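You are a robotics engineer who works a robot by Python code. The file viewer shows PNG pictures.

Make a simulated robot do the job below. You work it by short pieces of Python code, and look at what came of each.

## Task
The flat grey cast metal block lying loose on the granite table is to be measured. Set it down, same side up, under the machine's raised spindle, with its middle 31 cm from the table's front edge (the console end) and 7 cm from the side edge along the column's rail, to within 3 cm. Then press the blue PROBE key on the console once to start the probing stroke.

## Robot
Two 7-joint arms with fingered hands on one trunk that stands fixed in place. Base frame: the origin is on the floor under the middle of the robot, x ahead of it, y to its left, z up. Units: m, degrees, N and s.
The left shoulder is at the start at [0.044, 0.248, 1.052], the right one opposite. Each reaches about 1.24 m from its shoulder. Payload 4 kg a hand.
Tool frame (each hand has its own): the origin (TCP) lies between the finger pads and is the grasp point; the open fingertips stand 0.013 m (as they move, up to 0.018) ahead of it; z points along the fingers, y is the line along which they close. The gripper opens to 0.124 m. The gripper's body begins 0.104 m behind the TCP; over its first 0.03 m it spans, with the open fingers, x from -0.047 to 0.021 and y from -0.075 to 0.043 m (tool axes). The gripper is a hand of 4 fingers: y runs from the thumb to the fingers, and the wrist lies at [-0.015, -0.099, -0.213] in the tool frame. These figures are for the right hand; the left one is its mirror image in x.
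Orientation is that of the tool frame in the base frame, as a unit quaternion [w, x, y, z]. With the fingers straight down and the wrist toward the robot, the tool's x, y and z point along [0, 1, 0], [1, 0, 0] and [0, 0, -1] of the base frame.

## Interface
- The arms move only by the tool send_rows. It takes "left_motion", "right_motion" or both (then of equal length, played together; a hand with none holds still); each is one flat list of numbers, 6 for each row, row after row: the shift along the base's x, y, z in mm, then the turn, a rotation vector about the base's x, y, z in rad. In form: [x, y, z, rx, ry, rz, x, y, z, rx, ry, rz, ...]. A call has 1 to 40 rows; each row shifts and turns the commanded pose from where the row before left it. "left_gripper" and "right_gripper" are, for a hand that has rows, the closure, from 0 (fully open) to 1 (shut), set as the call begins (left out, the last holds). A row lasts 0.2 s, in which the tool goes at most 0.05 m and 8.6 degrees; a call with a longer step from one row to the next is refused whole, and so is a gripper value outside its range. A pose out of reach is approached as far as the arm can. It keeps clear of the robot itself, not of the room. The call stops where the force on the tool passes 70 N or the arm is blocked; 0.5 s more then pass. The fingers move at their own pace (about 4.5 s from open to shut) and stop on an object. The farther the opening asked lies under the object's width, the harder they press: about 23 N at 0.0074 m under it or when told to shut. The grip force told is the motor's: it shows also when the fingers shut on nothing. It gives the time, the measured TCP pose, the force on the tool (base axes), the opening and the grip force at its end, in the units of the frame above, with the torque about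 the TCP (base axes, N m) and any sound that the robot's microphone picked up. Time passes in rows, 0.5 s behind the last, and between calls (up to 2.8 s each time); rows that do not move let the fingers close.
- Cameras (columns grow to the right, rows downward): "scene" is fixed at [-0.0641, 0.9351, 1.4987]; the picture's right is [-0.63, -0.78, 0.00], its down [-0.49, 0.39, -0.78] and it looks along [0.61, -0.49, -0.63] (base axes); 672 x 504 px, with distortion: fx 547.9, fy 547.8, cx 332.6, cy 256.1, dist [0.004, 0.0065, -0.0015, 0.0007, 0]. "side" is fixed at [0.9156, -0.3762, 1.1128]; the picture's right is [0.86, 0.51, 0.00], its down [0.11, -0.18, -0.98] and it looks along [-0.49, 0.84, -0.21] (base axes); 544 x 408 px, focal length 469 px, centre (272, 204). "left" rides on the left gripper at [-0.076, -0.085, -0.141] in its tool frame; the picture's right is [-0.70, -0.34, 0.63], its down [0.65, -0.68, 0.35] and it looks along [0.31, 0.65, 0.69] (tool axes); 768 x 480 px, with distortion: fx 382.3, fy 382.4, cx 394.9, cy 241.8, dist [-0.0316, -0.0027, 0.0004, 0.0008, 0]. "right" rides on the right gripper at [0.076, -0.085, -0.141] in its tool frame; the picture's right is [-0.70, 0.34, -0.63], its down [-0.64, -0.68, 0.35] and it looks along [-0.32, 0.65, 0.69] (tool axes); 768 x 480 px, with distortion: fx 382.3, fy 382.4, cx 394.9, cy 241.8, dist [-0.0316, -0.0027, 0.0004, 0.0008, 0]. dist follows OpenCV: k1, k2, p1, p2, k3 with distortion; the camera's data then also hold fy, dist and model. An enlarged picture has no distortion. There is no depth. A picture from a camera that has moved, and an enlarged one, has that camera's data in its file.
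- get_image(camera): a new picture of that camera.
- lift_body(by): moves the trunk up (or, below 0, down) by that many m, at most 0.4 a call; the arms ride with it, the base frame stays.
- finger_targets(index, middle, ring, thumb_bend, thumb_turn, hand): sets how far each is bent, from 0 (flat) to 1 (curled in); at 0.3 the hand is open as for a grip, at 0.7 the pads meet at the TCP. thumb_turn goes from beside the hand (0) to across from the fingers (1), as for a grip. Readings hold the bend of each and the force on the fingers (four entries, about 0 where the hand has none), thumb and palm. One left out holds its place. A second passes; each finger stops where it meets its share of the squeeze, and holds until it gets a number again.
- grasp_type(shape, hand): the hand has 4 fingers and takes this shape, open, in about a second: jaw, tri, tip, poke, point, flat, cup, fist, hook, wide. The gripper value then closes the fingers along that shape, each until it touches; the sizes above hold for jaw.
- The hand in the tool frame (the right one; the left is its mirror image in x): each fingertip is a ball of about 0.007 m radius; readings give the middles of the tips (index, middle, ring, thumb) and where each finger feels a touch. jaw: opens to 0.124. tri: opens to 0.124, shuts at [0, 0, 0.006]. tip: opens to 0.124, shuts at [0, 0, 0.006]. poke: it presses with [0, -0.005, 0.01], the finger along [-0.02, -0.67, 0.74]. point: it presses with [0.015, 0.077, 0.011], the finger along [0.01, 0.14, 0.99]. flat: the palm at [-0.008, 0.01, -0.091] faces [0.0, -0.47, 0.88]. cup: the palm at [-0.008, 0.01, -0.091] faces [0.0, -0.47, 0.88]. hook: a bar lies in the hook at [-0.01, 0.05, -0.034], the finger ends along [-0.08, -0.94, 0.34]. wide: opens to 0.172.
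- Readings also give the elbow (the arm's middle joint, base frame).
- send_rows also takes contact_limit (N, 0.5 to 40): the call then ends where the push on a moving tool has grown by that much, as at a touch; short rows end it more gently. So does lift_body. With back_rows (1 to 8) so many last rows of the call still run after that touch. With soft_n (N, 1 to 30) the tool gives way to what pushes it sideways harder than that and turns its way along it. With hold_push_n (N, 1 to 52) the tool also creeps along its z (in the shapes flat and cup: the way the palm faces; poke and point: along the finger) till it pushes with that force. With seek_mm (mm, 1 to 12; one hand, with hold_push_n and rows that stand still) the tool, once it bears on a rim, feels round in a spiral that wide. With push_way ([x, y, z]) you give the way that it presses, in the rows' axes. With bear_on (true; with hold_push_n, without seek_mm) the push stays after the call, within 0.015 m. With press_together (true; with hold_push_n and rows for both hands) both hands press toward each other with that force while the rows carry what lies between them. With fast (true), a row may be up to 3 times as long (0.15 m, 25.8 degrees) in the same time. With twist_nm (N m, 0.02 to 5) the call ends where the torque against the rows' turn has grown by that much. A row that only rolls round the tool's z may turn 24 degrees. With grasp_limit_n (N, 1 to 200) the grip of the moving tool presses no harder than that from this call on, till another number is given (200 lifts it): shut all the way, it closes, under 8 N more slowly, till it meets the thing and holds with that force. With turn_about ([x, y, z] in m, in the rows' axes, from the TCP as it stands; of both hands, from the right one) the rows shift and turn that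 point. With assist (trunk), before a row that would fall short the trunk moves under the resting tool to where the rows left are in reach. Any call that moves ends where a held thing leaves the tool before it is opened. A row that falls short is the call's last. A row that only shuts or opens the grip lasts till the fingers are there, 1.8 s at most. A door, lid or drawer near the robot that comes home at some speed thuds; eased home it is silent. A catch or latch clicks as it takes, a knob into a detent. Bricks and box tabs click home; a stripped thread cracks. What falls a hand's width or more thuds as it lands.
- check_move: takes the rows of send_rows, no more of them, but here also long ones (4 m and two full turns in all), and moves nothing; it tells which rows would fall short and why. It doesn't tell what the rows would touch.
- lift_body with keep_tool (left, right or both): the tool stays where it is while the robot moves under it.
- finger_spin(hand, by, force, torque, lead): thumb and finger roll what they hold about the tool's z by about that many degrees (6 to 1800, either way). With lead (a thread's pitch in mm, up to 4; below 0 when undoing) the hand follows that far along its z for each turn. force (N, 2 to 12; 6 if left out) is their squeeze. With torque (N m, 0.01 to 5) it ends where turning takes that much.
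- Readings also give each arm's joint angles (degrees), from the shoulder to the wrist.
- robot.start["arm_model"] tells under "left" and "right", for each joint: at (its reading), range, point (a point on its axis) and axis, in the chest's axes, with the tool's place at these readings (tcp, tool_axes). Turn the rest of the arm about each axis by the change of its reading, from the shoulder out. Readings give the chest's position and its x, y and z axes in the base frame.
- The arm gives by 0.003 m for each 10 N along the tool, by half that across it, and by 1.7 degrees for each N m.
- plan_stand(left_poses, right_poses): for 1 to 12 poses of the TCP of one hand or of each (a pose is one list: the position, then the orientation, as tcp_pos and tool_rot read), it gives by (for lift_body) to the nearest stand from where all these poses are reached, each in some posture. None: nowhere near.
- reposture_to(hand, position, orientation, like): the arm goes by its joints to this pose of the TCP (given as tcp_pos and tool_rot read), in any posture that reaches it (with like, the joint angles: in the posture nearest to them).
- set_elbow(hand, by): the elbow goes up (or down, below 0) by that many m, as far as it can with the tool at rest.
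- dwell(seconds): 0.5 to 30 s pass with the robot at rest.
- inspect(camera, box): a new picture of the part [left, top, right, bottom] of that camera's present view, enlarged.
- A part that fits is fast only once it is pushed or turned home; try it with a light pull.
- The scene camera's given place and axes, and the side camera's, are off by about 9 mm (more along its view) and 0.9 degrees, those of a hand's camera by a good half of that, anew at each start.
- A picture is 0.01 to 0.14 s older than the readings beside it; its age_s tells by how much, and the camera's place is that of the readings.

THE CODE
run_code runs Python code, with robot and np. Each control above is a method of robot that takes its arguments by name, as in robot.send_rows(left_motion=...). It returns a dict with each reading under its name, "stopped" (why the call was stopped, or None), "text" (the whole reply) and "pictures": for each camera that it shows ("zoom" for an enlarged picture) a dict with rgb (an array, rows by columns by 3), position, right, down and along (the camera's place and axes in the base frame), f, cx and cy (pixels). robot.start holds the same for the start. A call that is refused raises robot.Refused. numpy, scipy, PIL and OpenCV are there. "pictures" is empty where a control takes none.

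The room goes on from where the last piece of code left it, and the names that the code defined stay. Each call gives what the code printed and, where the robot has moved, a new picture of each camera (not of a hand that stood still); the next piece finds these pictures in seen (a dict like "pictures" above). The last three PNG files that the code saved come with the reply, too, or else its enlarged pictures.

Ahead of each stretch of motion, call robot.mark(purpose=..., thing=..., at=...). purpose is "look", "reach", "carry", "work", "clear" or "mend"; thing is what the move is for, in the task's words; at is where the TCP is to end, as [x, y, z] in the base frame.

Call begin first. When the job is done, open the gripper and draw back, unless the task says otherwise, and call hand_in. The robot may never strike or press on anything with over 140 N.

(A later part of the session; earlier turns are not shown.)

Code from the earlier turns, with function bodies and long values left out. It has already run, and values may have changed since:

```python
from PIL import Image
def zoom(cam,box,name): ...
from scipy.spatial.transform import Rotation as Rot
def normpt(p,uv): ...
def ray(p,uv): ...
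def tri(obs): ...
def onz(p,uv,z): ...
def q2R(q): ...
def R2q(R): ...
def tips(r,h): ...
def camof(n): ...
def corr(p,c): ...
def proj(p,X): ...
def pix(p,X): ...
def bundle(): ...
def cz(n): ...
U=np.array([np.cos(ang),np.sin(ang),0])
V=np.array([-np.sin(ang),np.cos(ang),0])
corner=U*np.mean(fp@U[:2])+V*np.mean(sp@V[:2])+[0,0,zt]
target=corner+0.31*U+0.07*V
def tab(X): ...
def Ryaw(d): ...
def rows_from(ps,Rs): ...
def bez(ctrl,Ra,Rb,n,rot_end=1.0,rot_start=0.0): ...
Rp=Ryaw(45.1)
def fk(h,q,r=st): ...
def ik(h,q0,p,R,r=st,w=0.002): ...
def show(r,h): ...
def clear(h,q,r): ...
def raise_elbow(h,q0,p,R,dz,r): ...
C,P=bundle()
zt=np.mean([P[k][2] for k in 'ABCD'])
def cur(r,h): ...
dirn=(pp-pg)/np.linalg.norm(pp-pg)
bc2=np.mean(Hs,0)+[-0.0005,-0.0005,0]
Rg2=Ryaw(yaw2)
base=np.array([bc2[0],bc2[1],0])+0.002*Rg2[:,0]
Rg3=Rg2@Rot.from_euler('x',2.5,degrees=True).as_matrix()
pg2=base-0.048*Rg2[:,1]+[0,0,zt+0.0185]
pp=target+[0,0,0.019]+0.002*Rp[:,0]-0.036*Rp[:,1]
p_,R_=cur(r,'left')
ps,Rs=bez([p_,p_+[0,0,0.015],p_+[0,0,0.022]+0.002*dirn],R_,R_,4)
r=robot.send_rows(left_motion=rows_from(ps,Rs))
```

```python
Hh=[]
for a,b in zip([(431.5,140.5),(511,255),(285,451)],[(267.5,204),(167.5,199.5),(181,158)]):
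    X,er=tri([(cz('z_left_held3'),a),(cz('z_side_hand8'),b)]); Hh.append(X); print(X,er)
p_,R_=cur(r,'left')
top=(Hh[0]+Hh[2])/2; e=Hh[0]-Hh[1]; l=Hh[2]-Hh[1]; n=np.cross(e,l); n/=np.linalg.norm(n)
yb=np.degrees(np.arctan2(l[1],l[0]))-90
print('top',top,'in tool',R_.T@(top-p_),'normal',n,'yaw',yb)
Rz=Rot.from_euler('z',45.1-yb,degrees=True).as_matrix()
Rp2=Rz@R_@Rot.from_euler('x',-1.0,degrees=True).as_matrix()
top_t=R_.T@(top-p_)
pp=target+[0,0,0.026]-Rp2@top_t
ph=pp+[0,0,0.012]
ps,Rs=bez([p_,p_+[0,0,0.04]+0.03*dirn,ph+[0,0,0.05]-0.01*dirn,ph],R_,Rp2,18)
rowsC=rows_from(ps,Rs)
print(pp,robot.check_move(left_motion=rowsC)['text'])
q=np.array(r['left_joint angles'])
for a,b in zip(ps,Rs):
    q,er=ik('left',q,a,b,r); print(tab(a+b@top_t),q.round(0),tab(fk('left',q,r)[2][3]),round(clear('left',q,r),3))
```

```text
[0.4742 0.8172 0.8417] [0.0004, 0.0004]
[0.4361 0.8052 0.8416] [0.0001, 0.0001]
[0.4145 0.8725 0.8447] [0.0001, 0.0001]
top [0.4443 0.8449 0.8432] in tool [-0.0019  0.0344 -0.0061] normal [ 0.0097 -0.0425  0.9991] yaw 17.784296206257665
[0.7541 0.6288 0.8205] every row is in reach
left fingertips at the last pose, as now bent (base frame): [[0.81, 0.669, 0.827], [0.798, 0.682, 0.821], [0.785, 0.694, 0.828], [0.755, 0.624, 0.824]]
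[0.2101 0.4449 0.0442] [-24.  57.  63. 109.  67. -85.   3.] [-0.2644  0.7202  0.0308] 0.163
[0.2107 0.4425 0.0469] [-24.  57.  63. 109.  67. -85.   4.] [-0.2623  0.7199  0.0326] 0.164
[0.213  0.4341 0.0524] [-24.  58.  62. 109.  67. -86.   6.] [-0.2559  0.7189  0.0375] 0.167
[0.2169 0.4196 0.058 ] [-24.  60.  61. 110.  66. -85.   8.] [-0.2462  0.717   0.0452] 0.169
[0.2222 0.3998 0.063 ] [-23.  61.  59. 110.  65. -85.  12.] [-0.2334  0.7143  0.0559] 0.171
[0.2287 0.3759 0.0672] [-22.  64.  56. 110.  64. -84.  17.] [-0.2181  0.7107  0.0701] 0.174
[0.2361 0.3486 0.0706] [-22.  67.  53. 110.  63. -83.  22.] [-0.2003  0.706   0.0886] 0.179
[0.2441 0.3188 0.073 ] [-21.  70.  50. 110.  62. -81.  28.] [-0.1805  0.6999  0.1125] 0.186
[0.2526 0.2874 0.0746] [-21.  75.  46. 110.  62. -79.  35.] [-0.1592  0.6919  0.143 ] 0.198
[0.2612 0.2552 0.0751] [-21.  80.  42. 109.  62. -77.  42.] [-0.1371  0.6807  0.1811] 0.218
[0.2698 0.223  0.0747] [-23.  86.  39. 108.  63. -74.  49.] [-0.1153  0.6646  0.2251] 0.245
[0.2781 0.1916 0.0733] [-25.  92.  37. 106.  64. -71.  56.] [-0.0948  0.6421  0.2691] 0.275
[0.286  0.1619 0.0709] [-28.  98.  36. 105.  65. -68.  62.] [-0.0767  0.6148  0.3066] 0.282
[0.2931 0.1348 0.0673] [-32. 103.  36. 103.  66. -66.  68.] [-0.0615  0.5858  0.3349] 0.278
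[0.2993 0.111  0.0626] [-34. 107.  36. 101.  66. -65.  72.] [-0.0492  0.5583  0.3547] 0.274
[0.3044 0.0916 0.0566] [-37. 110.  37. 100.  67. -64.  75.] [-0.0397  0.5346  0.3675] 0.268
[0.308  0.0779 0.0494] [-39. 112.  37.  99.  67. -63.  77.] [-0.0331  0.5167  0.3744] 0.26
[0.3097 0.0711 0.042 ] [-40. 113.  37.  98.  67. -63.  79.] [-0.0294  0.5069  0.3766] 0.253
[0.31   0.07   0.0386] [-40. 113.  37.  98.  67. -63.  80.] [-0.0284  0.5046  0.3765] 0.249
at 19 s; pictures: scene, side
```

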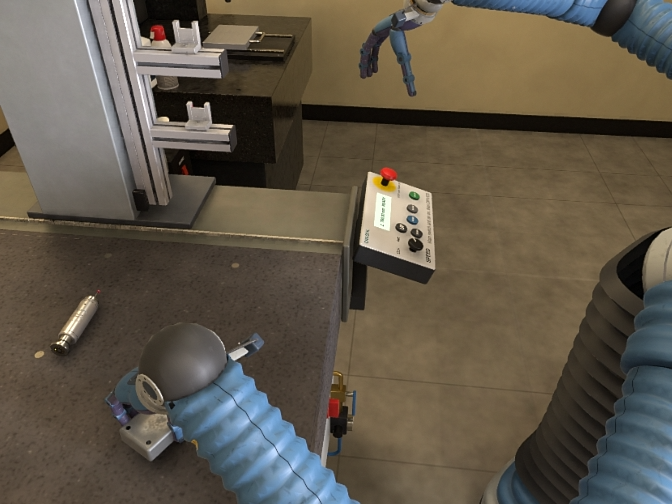

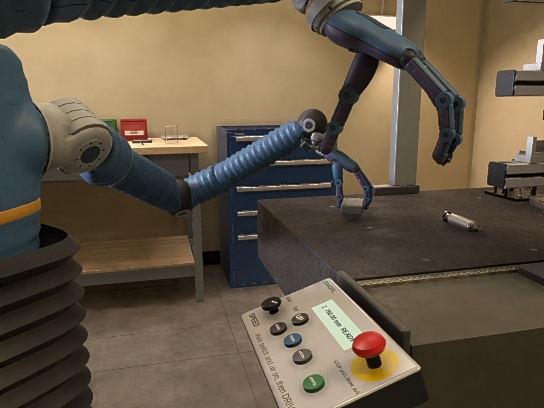

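```python
robot.mark(purpose='carry',thing='flat grey cast metal block',at=[float(v) for v in pp])
r=robot.send_rows(left_motion=rowsC)
show(r,'left'); print(r['left_bend'],ph)
zoom('side',[425,205,515,272],'z_side_hand9')
zoom('left',[280,130,500,350],'z_left_held4')
```

```text
stopped None t 22.7
  tcp_pos [0.7542, 0.6293, 0.8315]
  tool_rot [-0.003, 0.393, 0.919, -0.015]
  contact_force [0.7, 0.0, -4.1]
  moment [-0.05, 0.1, -0.02]
  width 0.0557
  finger_force 12.0
  finger forces [4.6, 3.5, 3.9, 0.1, 12.2, 0.0]
  fingertips [[-0.0108, 0.0678, 0.0038], [0.008, 0.0682, 0.0097], [0.0253, 0.067, 0.0023], [-0.0052, -0.0026, 0.0087]]
  joint angles [-36.8, 113.8, 33.5, 99.0, 67.3, -62.0, 80.8]
  elbow [0.2302, 0.7151, 1.19]
  elbow in table axes [-0.0329  0.5051  0.391 ] chest [0.0104, 0.004, 1.0561]
  * left_touch [[-0.01, 0.0626, 0.0054], [0.0082, 0.0633, 0.0105], [0.0248, 0.062, 0.0026], [-0.0048, 0.0024, 0.0017]]
  * left joints allow a turn about the tool's z of [220.0, -120.0]
[0.31, 0.3, 0.32, 0.81, 1.0] [0.7541 0.6288 0.8325]
z_side_hand9 (408, 544, 3) {'position': array([ 0.9156, -0.3762,  1.1128]), 'right': array([0.8626, 0.5059, 0.    ]), 'down': array([ 0.1083, -0.1846, -0.9768]), 'along': array([-0.4942,  0.8426, -0.214 ]), 'f': 2833.7, 'cx': -924.8, 'cy': -4.5, 'age_s': 0.058}
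z_left_held4 (480, 768, 3) {'position': array([0.748 , 0.5199, 0.977 ]), 'right': array([ 0.2258, -0.75  , -0.6218]), 'down': array([-0.9444, -0.0119, -0.3286]), 'along': array([ 0.239 ,  0.6614, -0.711 ]), 'f': 829.0, 'cx': 394.9, 'cy': 244.1, 'age_s': 0.027}
at 23 s; pictures: scene, left, side, z_side_hand9.png, z_left_held4.png
```

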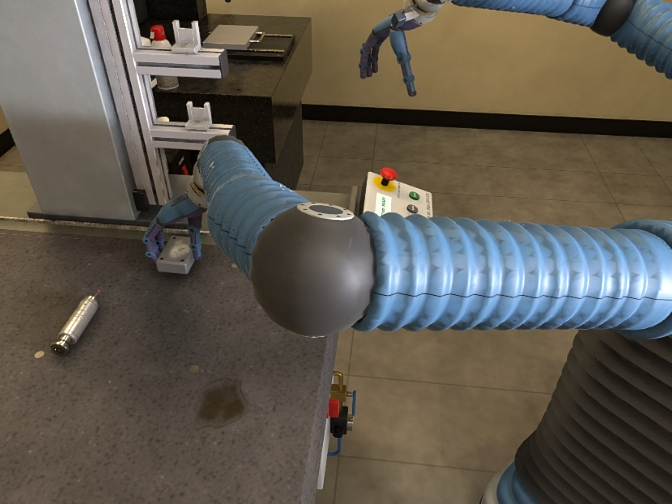

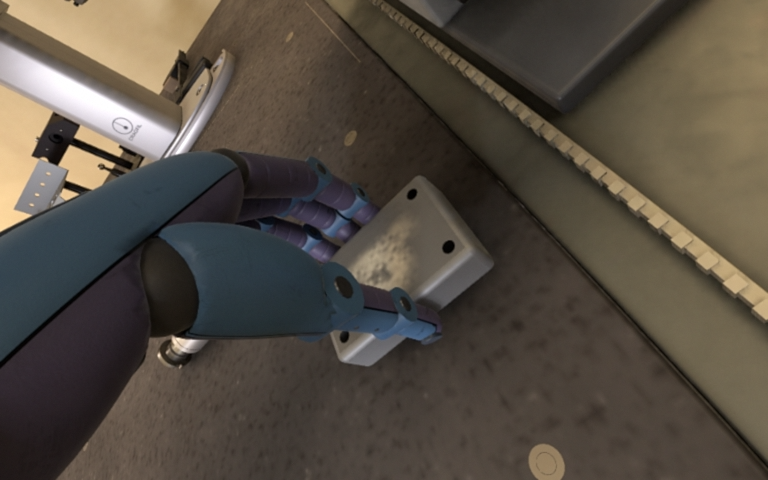

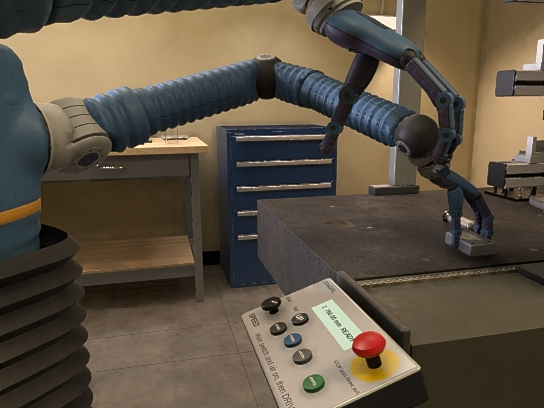

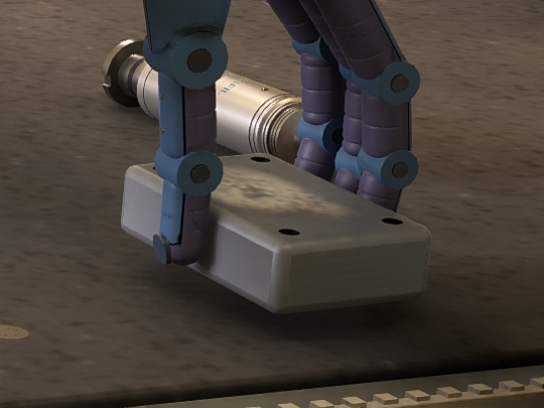

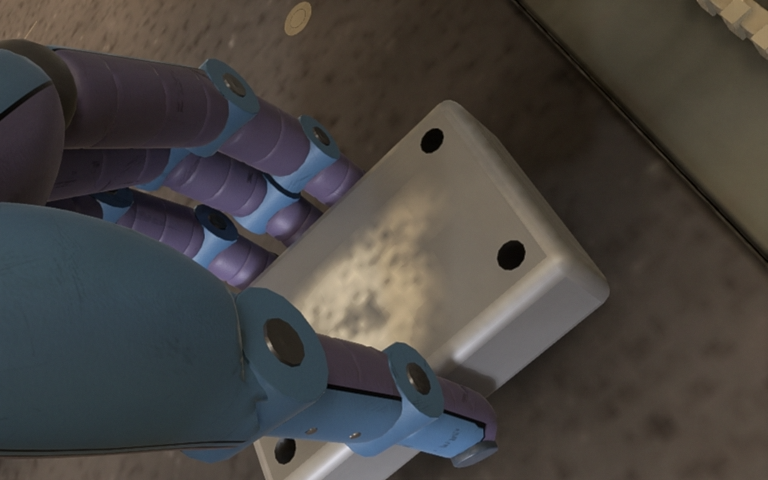

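```python
print('edge',[tab(onz(cz('z_left_held4'),uv,zt)) for uv in [(516,8),(760,264)]])
Hh=[tri([(cz('z_left_held4'),a),(cz('z_side_hand9'),b)]) for a,b in zip([(431.5,140.5),(511,255)],[(392,221),(288.5,232)])]
print([(tab(X),er) for X,er in Hh])
p_,R_=cur(r,'left'); mid=tab(p_+R_@top_t); print('block top middle',mid)
if abs(mid[0]-.31)<.005 and abs(mid[1]-.07)<.005:
    rows=[]
    for dz in [-4,-4,-3,-2,-2,-1.5]: rows+=[0,0,dz,0,0,0]
    r=robot.send_rows(left_motion=rows,contact_limit=4.5)
    show(r,'left')
    zoom('side',[425,205,515,272],'z_side_hand10')
```

```text
edge [array([ 0.383 , -0.0001,  0.0006]), array([ 0.2711, -0.    ,  0.0006])]
[(array([0.3321, 0.0353, 0.0366]), [0.0001, 0.0001]), (array([0.2915, 0.0351, 0.036 ]), [0.0, 0.0])]
block top middle [0.3105 0.0705 0.0376]
stopped stopped in row 6 (left hand): the force on the tool changed by as much as was asked; the commanded pose now lies on the row's line, as far along as the tool got t 24.5
  tcp_pos [0.7552, 0.6297, 0.8212]
  tool_rot [-0.003, 0.393, 0.919, -0.014]
  contact_force [-0.3, 0.3, -1.2]
  moment [-0.12, 0.06, 0.0]
  width 0.0556
  finger_force 12.6
  finger forces [5.0, 3.6, 4.1, 0.0, 12.8, 0.0]
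  fingertips [[-0.0091, 0.0678, 0.0036], [0.008, 0.0682, 0.0097], [0.0253, 0.067, 0.0023], [-0.0052, -0.0026, 0.0087]]
  joint angles [-37.7, 113.9, 33.1, 99.0, 66.6, -60.9, 81.7]
  elbow [0.2288, 0.7165, 1.187]
  elbow in table axes [-0.0329  0.5071  0.388 ] chest [0.01, 0.0039, 1.0562]
  * left_touch [[-0.0092, 0.0632, 0.0049], [0.0076, 0.0628, 0.0103], [0.0246, 0.0619, 0.0025], [-0.0048, 0.0028, 0.0014]]
  * left joints allow a turn about the tool's z of [220.0, -130.0]
  * stopped in row 6 (left hand) the force on the tool changed by as much as was asked; the commanded pose now lies on the row's line, as far along as the tool got
z_side_hand10 (408, 544, 3) {'position': array([ 0.9156, -0.3762,  1.1128]), 'right': array([0.8626, 0.5059, 0.    ]), 'down': array([ 0.1083, -0.1846, -0.9768]), 'along': array([-0.4942,  0.8426, -0.214 ]), 'f': 2833.7, 'cx': -924.8, 'cy': -4.5, 'age_s': 0.109}
at 24 s; pictures: scene, left, side, z_side_hand10.png
```

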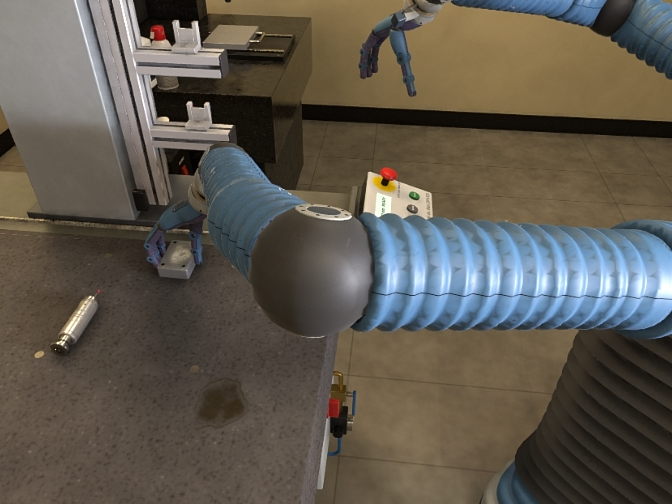

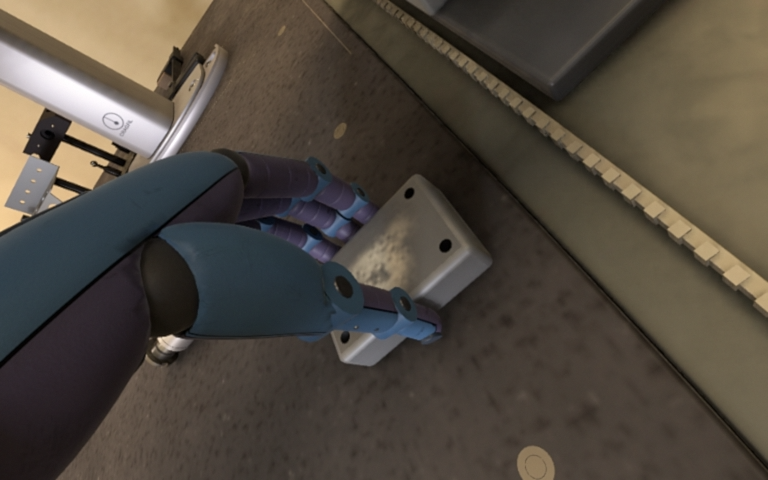

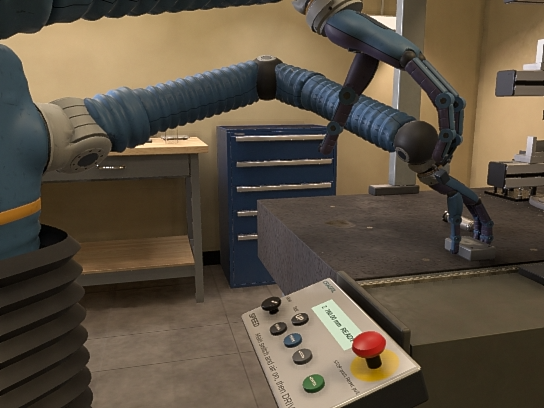

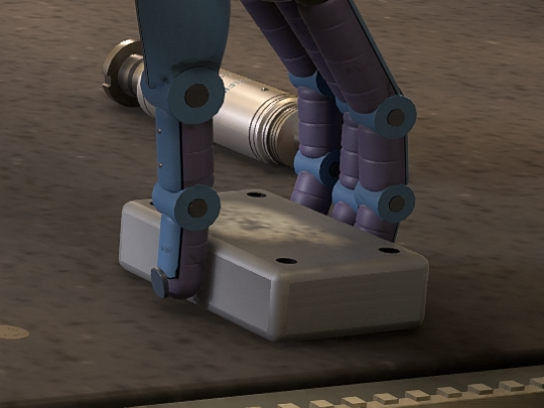

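```python
pr=corner+0.08*U+0.17*V+[0,0,0.20]
robot.mark(purpose='clear',thing='flat grey cast metal block',at=[float(v) for v in pr])
r=robot.finger_targets(hand='left',index=0.19,middle=0.19,ring=0.19,thumb_bend=0.45)
show(r,'left'); print(r['left_bend'])
p_,R_=cur(r,'left')
ps,Rs=bez([p_,p_+[0,0,0.09],p_+[0,0,0.14]-0.04*U,pr],R_,Ryaw(30),11,1.0,0.25)
q=np.array(r['left_joint angles']);cl=[]
for a,b in zip(ps,Rs):
    q,er=ik('left',q,a,b,r); cl.append(clear('left',q,r))
print(np.round(cl,2),q.round(0),fk('left',q,r)[2][3])
if r['left_width']>0.072 and r['left_finger_force']<1 and min(cl)>0.1:
    r=robot.send_rows(left_motion=rows_from(ps,Rs))
    show(r,'left')
```

```text
stopped None t 25.8
  tcp_pos [0.7545, 0.6293, 0.8195]
  tool_rot [-0.003, 0.395, 0.919, -0.012]
  contact_force [0.1, -0.2, 0.1]
  moment [0.01, -0.01, 0.02]
  width 0.1117
  finger_force 0.0
  finger forces [0.1, 0.1, 0.0, 0.0, 0.0, 0.1]
  fingertips [[-0.0095, 0.0905, -0.0024], [0.0091, 0.0935, 0.0034], [0.0279, 0.0902, -0.0038], [0.0026, -0.0357, 0.0084]]
  joint angles [-37.7, 113.9, 33.0, 99.1, 66.2, -60.9, 81.9]
  elbow [0.2288, 0.7165, 1.187]
  elbow in table axes [-0.0329  0.5071  0.388 ] chest [0.01, 0.0038, 1.0562]
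  * left_mean force [-0.13, -0.06, -0.43]
  * right_mean force [-0.13, 0.07, 0.08]
[0.19, 0.19, 0.19, 0.41, 1.0]
[0.24 0.24 0.26 0.29 0.33 0.35 0.37 0.35 0.32 0.3  0.28 0.27] [-10.  88.  41. 126.  68. -92.  61.] [0.0729 0.7677 1.0507]
stopped None t 28.6
  tcp_pos [0.5456, 0.5596, 0.9989]
  tool_rot [0.001, 0.497, 0.868, -0.002]
  contact_force [-0.7, -0.1, -0.3]
  moment [-0.04, -0.01, 0.0]
  width 0.1097
  finger_force 0.0
  finger forces [0.0, 0.0, 0.0, 0.0, 0.1, 0.0]
  fingertips [[-0.0095, 0.0905, -0.0024], [0.0091, 0.0935, 0.0034], [0.0263, 0.09, -0.0048], [0.0024, -0.0346, 0.0092]]
  joint angles [-5.1, 88.1, 37.6, 126.8, 68.7, -93.3, 61.5]
  elbow [0.0734, 0.7694, 1.0513]
  elbow in table axes [-0.1051  0.6546  0.2523] chest [0.0087, 0.0043, 1.058]
  * left joints allow a turn about the tool's z of [220.0, -130.0]
at 29 s; pictures: scene, left, side
```

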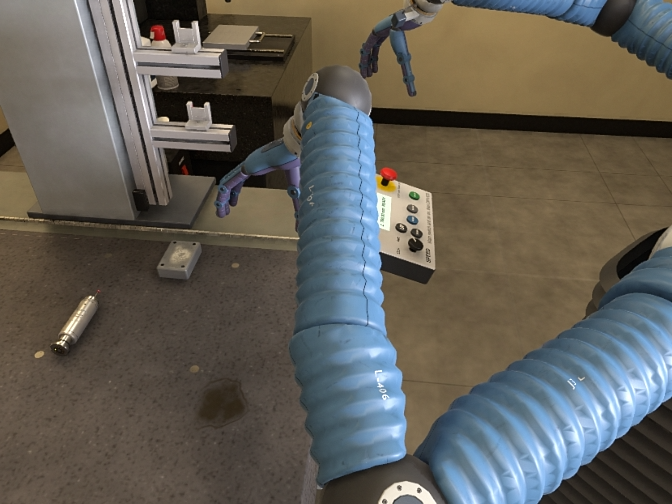

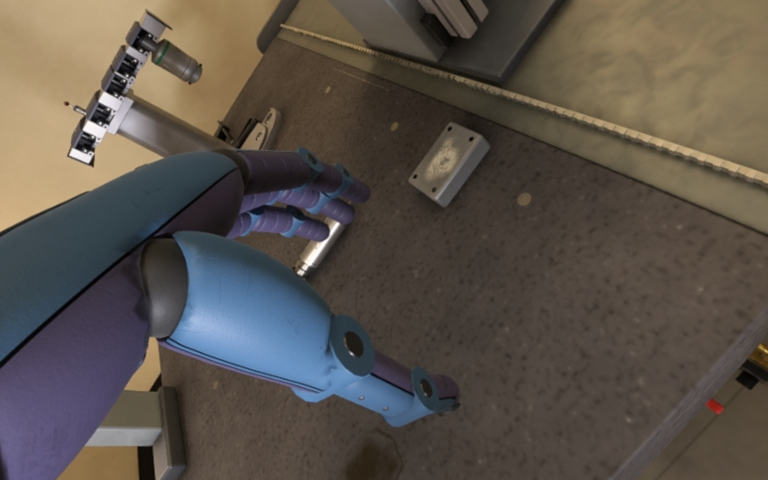

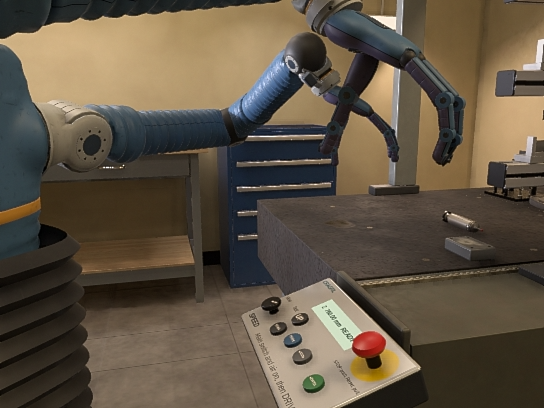

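```python
pl_=corr(seen['left'],C['left'])
print('front edge',[tab(onz(pl_,uv,zt)) for uv in [(611,478),(767,306)]],'side edge',[tab(onz(pl_,uv,zt)) for uv in [(766,243),(560,149)]])
print('holes',np.mean([tab(onz(pl_,uv,zt+.026)) for uv in [(450,128.5),(471,139),(435,190),(416,176.5)]],0))
zoom('left',[395,110,505,215],'z_left_placed')
zoom('scene',[140,230,220,290],'z_scene_placed')
zoom('side',[430,220,510,280],'z_side_placed')
D=np.array([P[k] for k in ['d_tr','d_br','d_bl','d_tl']]); nrm=np.linalg.svd(D-D.mean(0))[2][2]; nrm*=np.sign(nrm[2]); print(nrm,np.degrees(np.arccos(nrm[2])))
tilt=np.arccos(nrm[2]); nrm=-np.sin(tilt)*U+np.array([0,0,np.cos(tilt)])
fdir=np.array([0.01,0.14,0.99]);fdir/=np.linalg.norm(fdir); ftip=np.array([0.015,0.077,0.011])
pR,RR=cur(r,'right')
def align(a,b):
    c=np.cross(a,b); return Rot.from_rotvec(c/np.linalg.norm(c)*np.arccos(a@b)).as_matrix()
for yw in [0,20,35,45]:
    Rk=align(Ryaw(yw)@fdir,-nrm)@Ryaw(yw)
    pk=P['probe']-Rk@ftip; pk0=pk+0.035*nrm
    ps,Rs=bez([pR,pk0+0.12*nrm,pk0],RR,Rk,12,0.85)
    q=np.array(r['right_joint angles'])
    for a,b in zip(ps,Rs): q,er=ik('right',q,a,b,r)
    print(yw,pk,q.round(0),er,fk('right',q,r)[2][[3,5]],robot.check_move(right_motion=rows_from(ps,Rs)+list(-40*nrm)+[0,0,0])['text'])
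```

```text
front edge [array([0.0001, 0.1993, 0.0006]), array([-0.0002,  0.0415,  0.0006])] side edge [array([0.023 , 0.0035, 0.0006]), array([ 0.2058, -0.0023,  0.0006])]
holes [0.3105 0.0682 0.0266]
z_left_placed (480, 768, 3) {'position': array([0.5112, 0.4511, 1.1406]), 'right': array([ 0.0585, -0.7733, -0.6312]), 'down': array([-0.9143,  0.2123, -0.345 ]), 'along': array([ 0.4008,  0.5973, -0.6947]), 'f': 1733.6, 'cx': 132.7, 'cy': 601.5, 'age_s': 0.024}
z_scene_placed (506, 672, 3) {'position': array([-0.0641,  0.9351,  1.4987]), 'right': array([-0.627, -0.779,  0.   ]), 'down': array([-0.4894,  0.3939, -0.7781]), 'along': array([ 0.6061, -0.4878, -0.6282]), 'f': 4595.3, 'cx': 1616.1, 'cy': 219.4, 'age_s': 0.093}
z_side_placed (408, 544, 3) {'position': array([ 0.9156, -0.3762,  1.1128]), 'right': array([0.8626, 0.5059, 0.    ]), 'down': array([ 0.1083, -0.1846, -0.9768]), 'along': array([-0.4942,  0.8426, -0.214 ]), 'f': 3188.0, 'cx': -1074.4, 'cy': -108.8, 'age_s': 0.088}
[-0.2058 -0.202   0.9575] 16.757189540385674
0 [0.5446 0.1444 0.7884] [  95.   19.  -91.  128. -137.   93.  -71.] 8.995973069952454e-06 [[ 0.544  -0.3873  1.0177]
 [ 0.4254  0.0793  1.0208]] every row is in reach
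right fingertips at the last pose, as now bent (base frame): [[0.614, 0.155, 0.788], [0.614, 0.138, 0.784], [0.616, 0.12, 0.786], [0.476, 0.143, 0.78]]
20 [0.5546 0.1206 0.7854] [  94.   26.  -90.  130. -139.   81.  -92.] 9.751756546091035e-06 [[ 0.5251 -0.4408  1.007 ]
 [ 0.4443  0.0337  1.0151]] every row is in reach
right fingertips at the last pose, as now bent (base frame): [[0.616, 0.153, 0.788], [0.622, 0.137, 0.786], [0.629, 0.121, 0.789], [0.491, 0.097, 0.773]]
35 [0.5669 0.1055 0.7848] [  93.   30.  -89.  129. -137.   72. -109.] 9.858988323483213e-06 [[ 0.5094 -0.4747  0.9999]
 [ 0.4677  0.0047  1.0139]] every row is in reach
right fingertips at the last pose, as now bent (base frame): [[0.619, 0.152, 0.788], [0.629, 0.138, 0.787], [0.639, 0.124, 0.792], [0.511, 0.067, 0.771]]
45 [0.577  0.0973 0.7852] [  92.   32.  -88.  128. -134.   66. -121.] 9.708605630027649e-06 [[ 0.5004 -0.4919  0.9975]
 [ 0.4869 -0.011   1.0146]] every row is in reach
right fingertips at the last pose, as now bent (base frame): [[0.62, 0.152, 0.788], [0.632, 0.14, 0.788], [0.644, 0.128, 0.793], [0.529, 0.049, 0.771]]
at 29 s; pictures: scene, side, z_left_placed.png, z_scene_placed.png, z_side_placed.png
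```

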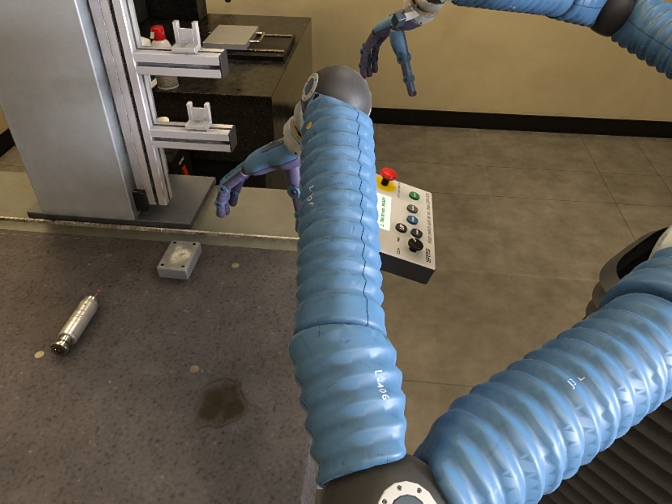

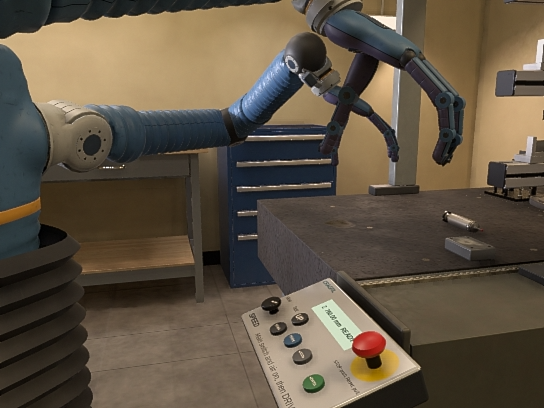

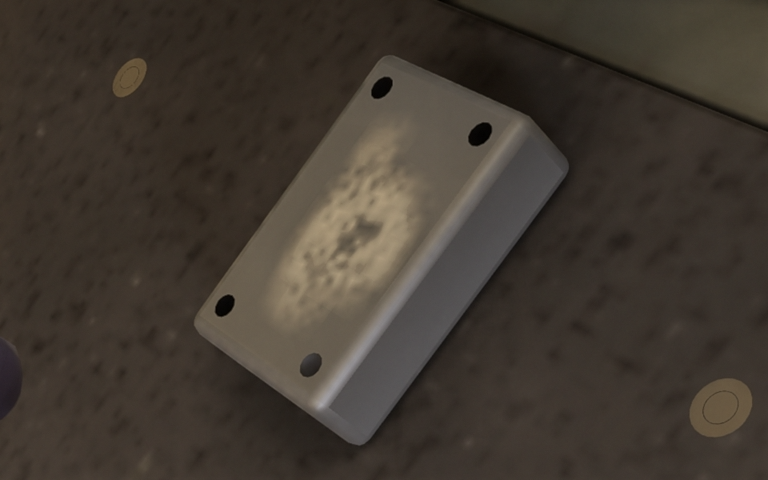

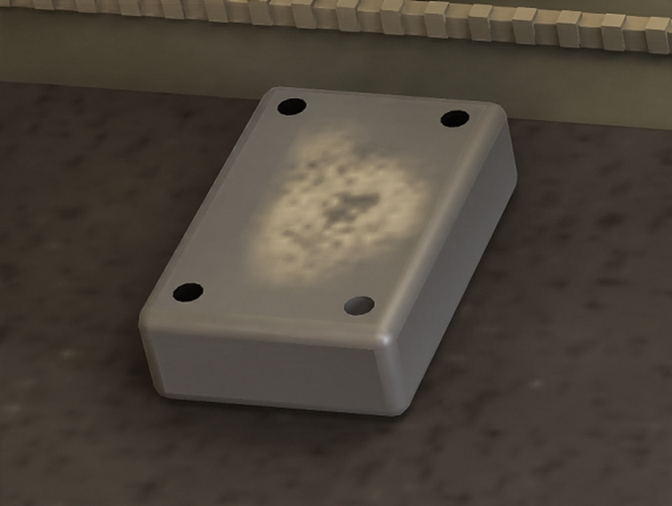

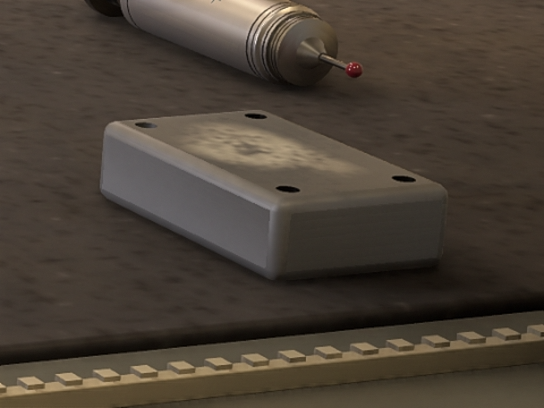

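```python
Rk=align(Ryaw(35)@fdir,-nrm)@Ryaw(35)
pk=P['probe']-Rk@ftip; pk0=pk+0.022*nrm
robot.mark(purpose='reach',thing='blue PROBE key',at=[float(v) for v in pk0])
r=robot.grasp_type(shape='point',hand='right')
show(r,'right')
pR,RR=cur(r,'right')
ps,Rs=bez([pR,pk0+0.12*nrm,pk0],RR,Rk,12,0.85)
r=robot.send_rows(right_motion=rows_from(ps,Rs))
show(r,'right')
W=np.cross(V,nrm); KF=np.stack([W,V,nrm],1)
print('tips about key (up-slope, left, out)',(tips(r,'right')-P['probe'])@KF)
zoom('side',[250,290,350,375],'z_side_key')
zoom('scene',[375,185,445,250],'z_scene_key')
uv=pix(corr(r['pictures']['right'],C['right']),P['probe']) if 'right' in r['pictures'] else np.array([380,230])
zoom('right',[int(uv[0]-130),int(uv[1]-100),int(uv[0]+130),int(uv[1]+80)],'z_right_key')
```

```text
stopped None t 30.2
  tcp_pos [0.7431, 0.1495, 1.0609]
  tool_rot [0.0, 0.707, 0.708, -0.002]
  contact_force [0.9, -0.3, -0.2]
  moment [-0.02, -0.01, 0.01]
  width 0.0
  finger_force 0.1
  finger forces [0.0, 0.1, 0.0, 0.0, 0.0, 0.0]
  fingertips [[0.0136, 0.0767, 0.0042], [-0.0095, -0.0122, -0.0665], [-0.0238, -0.0139, -0.0734], [0.0204, 0.0502, -0.0296]]
  joint angles [112.1, 13.0, -80.0, 93.2, -113.5, 95.0, -102.9]
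  elbow [0.5429, -0.331, 1.1749]
  elbow in table axes [-0.5537 -0.4545  0.3759] chest [0.0086, 0.0044, 1.058]
stopped None t 33.9
  tcp_pos [0.5622, 0.1002, 0.8081]
  tool_rot [0.015, 0.459, 0.885, 0.075]
  contact_force [0.2, 0.9, 1.2]
  moment [-0.03, 0.01, -0.01]
  width 0.1161
  finger_force 0.1
  finger forces [0.0, 0.1, 0.0, 0.0, 0.0, 0.0]
  fingertips [[0.0136, 0.0767, 0.0042], [-0.0109, -0.0109, -0.0699], [-0.0239, -0.0143, -0.076], [0.0197, 0.048, -0.0302]]
  joint angles [92.3, 30.0, -89.2, 129.6, -138.2, 71.4, -108.4]
  elbow [0.509, -0.4746, 0.9953]
  elbow in table axes [-0.6794 -0.5317  0.1963] chest [0.0081, 0.0024, 1.0574]
  * right joints allow a turn about the tool's z of [300.0, -50.0]
tips about key (up-slope, left, out) [[ 0.0003 -0.0019  0.0311]
 [-0.079  -0.012   0.117 ]
 [-0.0837 -0.0243  0.1236]
 [-0.0218  0.0085  0.0691]]
z_side_key (408, 544, 3) {'position': array([ 0.9156, -0.3762,  1.1128]), 'right': array([0.8626, 0.5059, 0.    ]), 'down': array([ 0.1083, -0.1846, -0.9768]), 'along': array([-0.4942,  0.8426, -0.214 ]), 'f': 2250.3, 'cx': 137.6, 'cy': -412.8, 'age_s': 0.087}
z_scene_key (506, 672, 3) {'position': array([-0.0641,  0.9351,  1.4987]), 'right': array([-0.627, -0.779,  0.   ]), 'down': array([-0.4894,  0.3939, -0.7781]), 'along': array([ 0.6061, -0.4878, -0.6282]), 'f': 4262.5, 'cx': -265.7, 'cy': 552.7, 'age_s': 0.091}
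z_right_key (480, 768, 3) {'position': array([0.436 , 0.0973, 0.939 ]), 'right': array([ 0.6147, -0.4533,  0.6454]), 'down': array([-0.1464, -0.8697, -0.4714]), 'along': array([ 0.775 ,  0.1953, -0.601 ]), 'f': 1011.9, 'cx': 424.3, 'cy': 298.4, 'age_s': 0.023}
at 34 s; pictures: scene, right, side, z_side_key.png, z_scene_key.png, z_right_key.png
```

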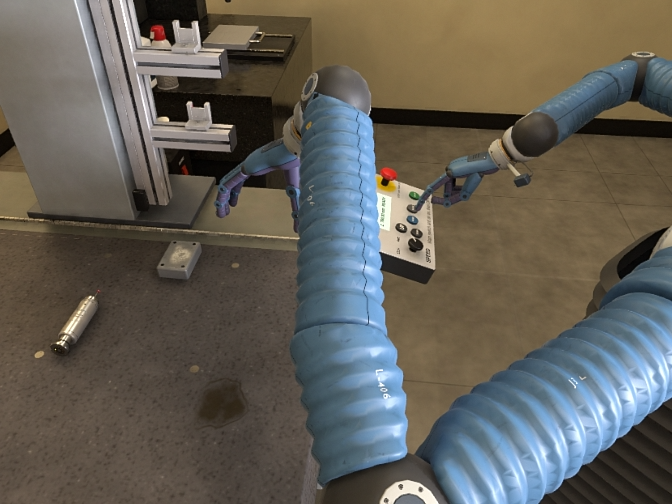

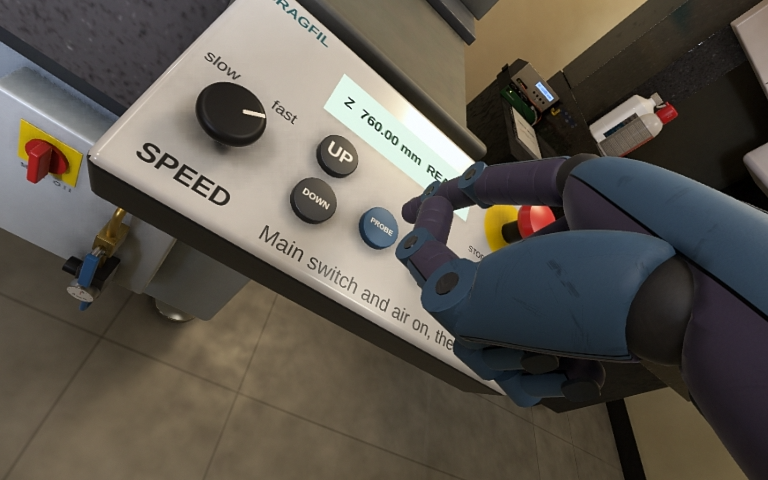

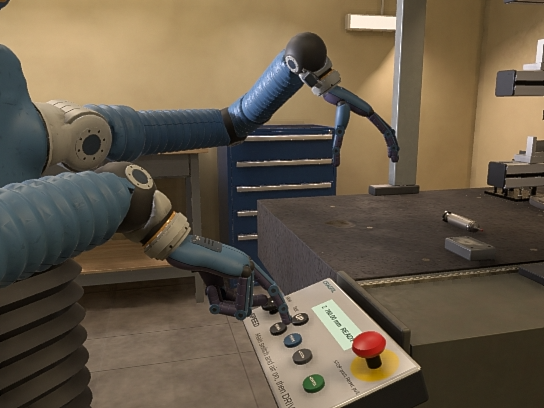

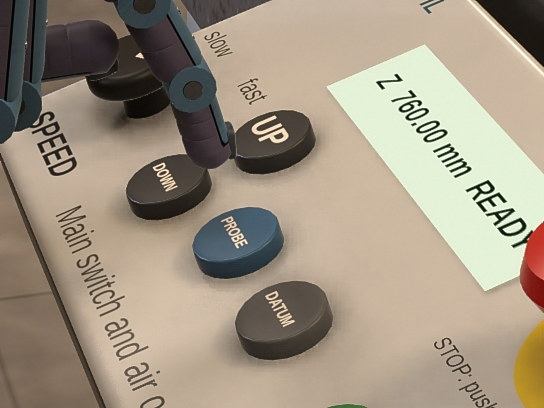

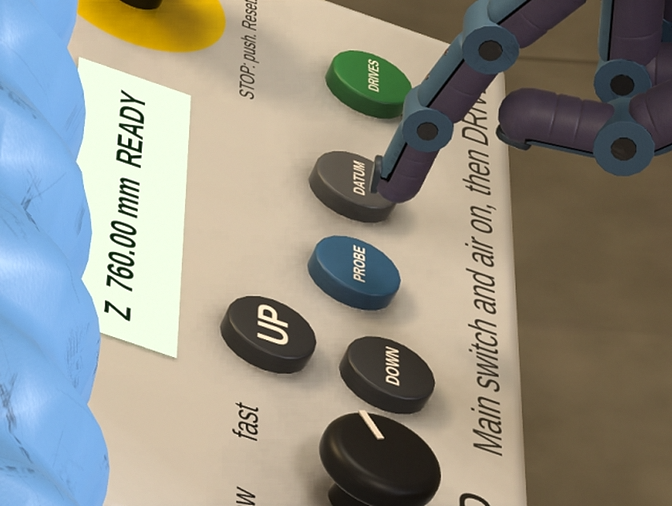

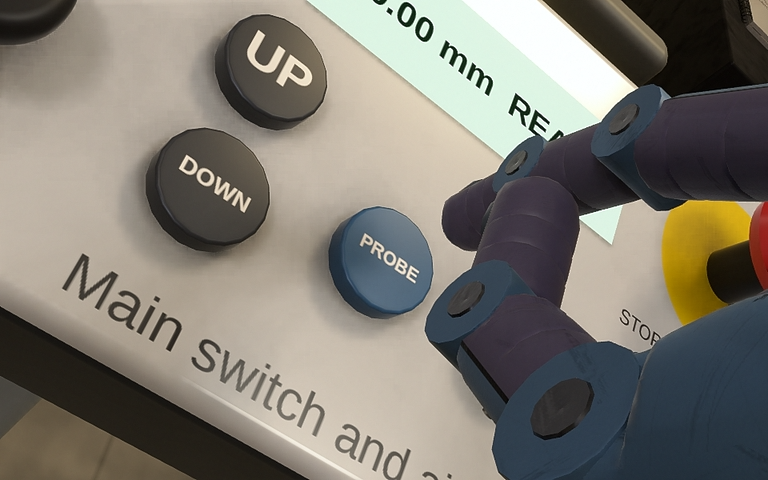

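```python
ft,e1=tri([(cz('z_side_key'),(209,148)),(cz('z_scene_key'),(398,181)),(cz('z_right_key'),(472,221))])
ky,e2=tri([(cz('z_side_key'),(236,233)),(cz('z_scene_key'),(357,265)),(cz('z_right_key'),(387,259))])
off=(ft-ky)@KF; print(ft,e1,ky,e2,off)
assert np.hypot(off[0],off[1])<0.005
gap=(off[2]-0.007)*1000
pR,RR=cur(r,'right')
lat=-(KF[:,:2]@off[:2])*1000
rows=[]
for i in range(4): rows+=list(-nrm*(gap-3)/4+lat/4)+[0,0,0]
for d in [3,2.5,2.5,2.5,2.5,2]: rows+=list(-nrm*d)+[0,0,0]
for d in [8,16,14]: rows+=list(nrm*d)+[0,0,0]
robot.mark(purpose='work',thing='blue PROBE key',at=[float(v) for v in pR+lat/1000-nrm*(gap+4)/1000])
r=robot.send_rows(right_motion=[float(v) for v in rows],contact_limit=9,back_rows=3)
show(r,'right')
zoom('side',[270,290,370,365],'z_side_disp')
```

```text
[0.6166 0.1553 0.8153] [0.0002, 0.0006, 0.0006] [0.6218 0.1624 0.7861] [0.0005, 0.0005, 0.0005] [ 0.0001 -0.0012  0.0305]
stopped None t 37.6
  tcp_pos [0.5584, 0.0995, 0.8172]
  tool_rot [0.015, 0.46, 0.885, 0.075]
  contact_force [-0.6, 0.1, -0.4]
  moment [-0.01, -0.01, -0.03]
  width 0.0
  finger_force 0.0
  finger forces [0.0, 0.0, 0.0, 0.0, 0.0, 0.0]
  fingertips [[0.0153, 0.0766, 0.0059], [-0.0109, -0.0109, -0.0699], [-0.0239, -0.0143, -0.076], [0.0197, 0.048, -0.0302]]
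  joint angles [92.9, 30.0, -88.5, 130.1, -137.2, 72.3, -108.3]
  elbow [0.5093, -0.475, 1.0002]
  elbow in table axes [-0.6795 -0.5322  0.2012] chest [0.0082, 0.0025, 1.0574]
  * right joints allow a turn about the tool's z of [300.0, -50.0]
  * a touch in row 10; it went on from row 11 
  * heard click
z_side_disp (408, 544, 3) {'position': array([ 0.9156, -0.3762,  1.1128]), 'right': array([0.8626, 0.5059, 0.    ]), 'down': array([ 0.1083, -0.1846, -0.9768]), 'along': array([-0.4942,  0.8426, -0.214 ]), 'f': 2550.4, 'cx': 10.9, 'cy': -467.8, 'age_s': 0.061}
at 38 s; pictures: scene, right, side, z_side_disp.png
```

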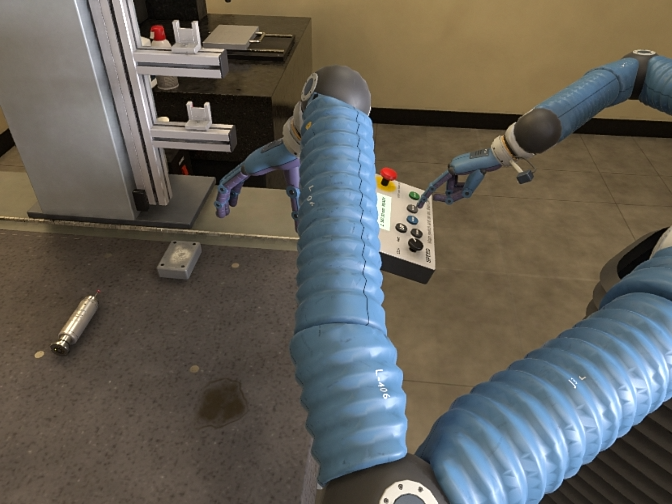

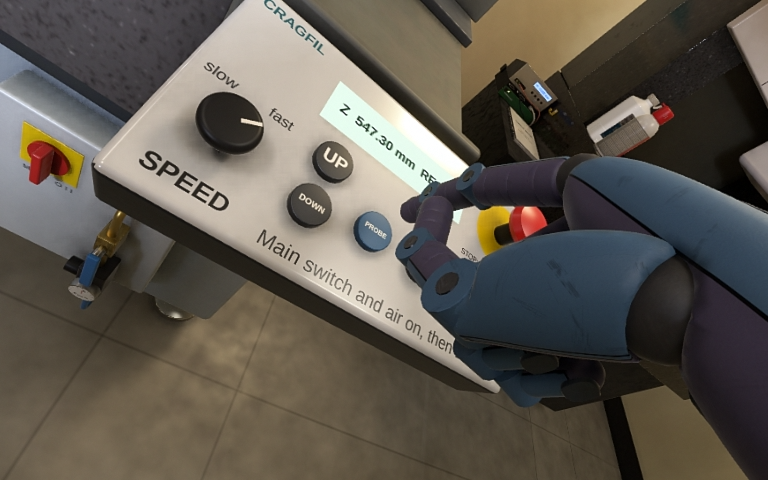

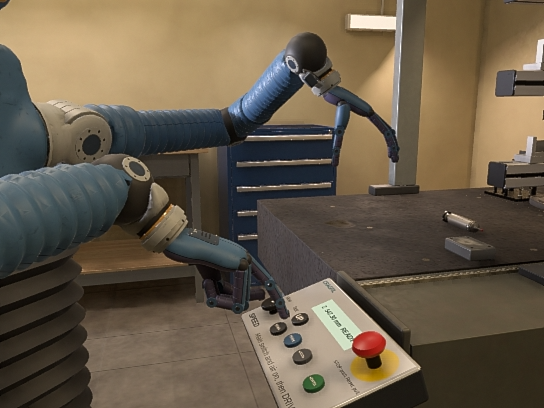

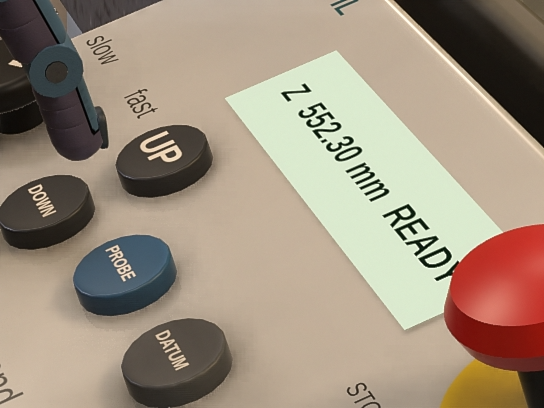

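```python
pR,RR=cur(r,'right')
pe=pR+np.array([0,0,0.13])-0.02*U
robot.mark(purpose='clear',thing='blue PROBE key',at=[float(v) for v in pe])
ps,Rs=bez([pR,pR+0.05*nrm,pe],RR,RR,6)
r=robot.send_rows(right_motion=rows_from(ps,Rs))
show(r,'right')
zoom('side',[270,0,544,380],'z_side_mid')
r=robot.grasp_type(shape='jaw',hand='right')
show(r,'right'); print(r['left_contact_force'])
zoom('side',[270,290,370,365],'z_side_disp')
g=robot.get_image(camera='left'); Image.fromarray(g['pictures']['left']['rgb']).save('left_now.png')
```

```text
stopped None t 39.6
  tcp_pos [0.5448, 0.0853, 0.9476]
  tool_rot [0.015, 0.459, 0.885, 0.074]
  contact_force [0.6, 0.1, 0.0]
  moment [0.01, 0.0, -0.01]
  width 0.0
  finger_force 0.1
  finger forces [0.0, 0.0, 0.1, 0.0, 0.0, 0.0]
  fingertips [[0.0153, 0.0766, 0.0059], [-0.0109, -0.0109, -0.0699], [-0.0239, -0.0143, -0.076], [0.0197, 0.048, -0.0302]]
  joint angles [102.3, 31.0, -79.9, 131.7, -121.7, 76.8, -110.4]
  elbow [0.5054, -0.4829, 1.0842]
  elbow in table axes [-0.6879 -0.5351  0.2852] chest [0.0081, 0.0024, 1.0574]
  * right joints allow a turn about the tool's z of [360.0, -40.0]
z_side_mid (408, 544, 3) {'position': array([ 0.9156, -0.3762,  1.1128]), 'right': array([0.8626, 0.5059, 0.    ]), 'down': array([ 0.1083, -0.1846, -0.9768]), 'along': array([-0.4942,  0.8426, -0.214 ]), 'f': 503.4, 'cx': 252.0, 'cy': 219.0, 'age_s': 0.105}
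stopped None t 40.7
  tcp_pos [0.5448, 0.0855, 0.9476]
  tool_rot [0.015, 0.459, 0.885, 0.074]
  contact_force [0.3, -0.2, -0.2]
  moment [-0.01, -0.02, -0.02]
  width 0.1154
  finger_force 0.1
  finger forces [0.0, 0.0, 0.1, 0.0, 0.0, 0.0]
  fingertips [[0.0073, 0.0687, 0.0051], [-0.0088, 0.0644, 0.0051], [-0.0258, 0.0582, 0.0009], [0.0011, -0.0634, 0.004]]
  joint angles [102.3, 31.0, -79.9, 131.7, -121.7, 76.8, -110.5]
  elbow [0.5054, -0.4829, 1.0842]
  elbow in table axes [-0.6879 -0.5351  0.2852] chest [0.0081, 0.0024, 1.0574]
[0.3, 0.6, 0.4]
z_side_disp (408, 544, 3) {'position': array([ 0.9156, -0.3762,  1.1128]), 'right': array([0.8626, 0.5059, 0.    ]), 'down': array([ 0.1083, -0.1846, -0.9768]), 'along': array([-0.4942,  0.8426, -0.214 ]), 'f': 2550.4, 'cx': 10.9, 'cy': -467.8, 'age_s': 0.077}
at 41 s; pictures: scene, right, side, z_side_mid.png, z_side_disp.png, left_now.png
```

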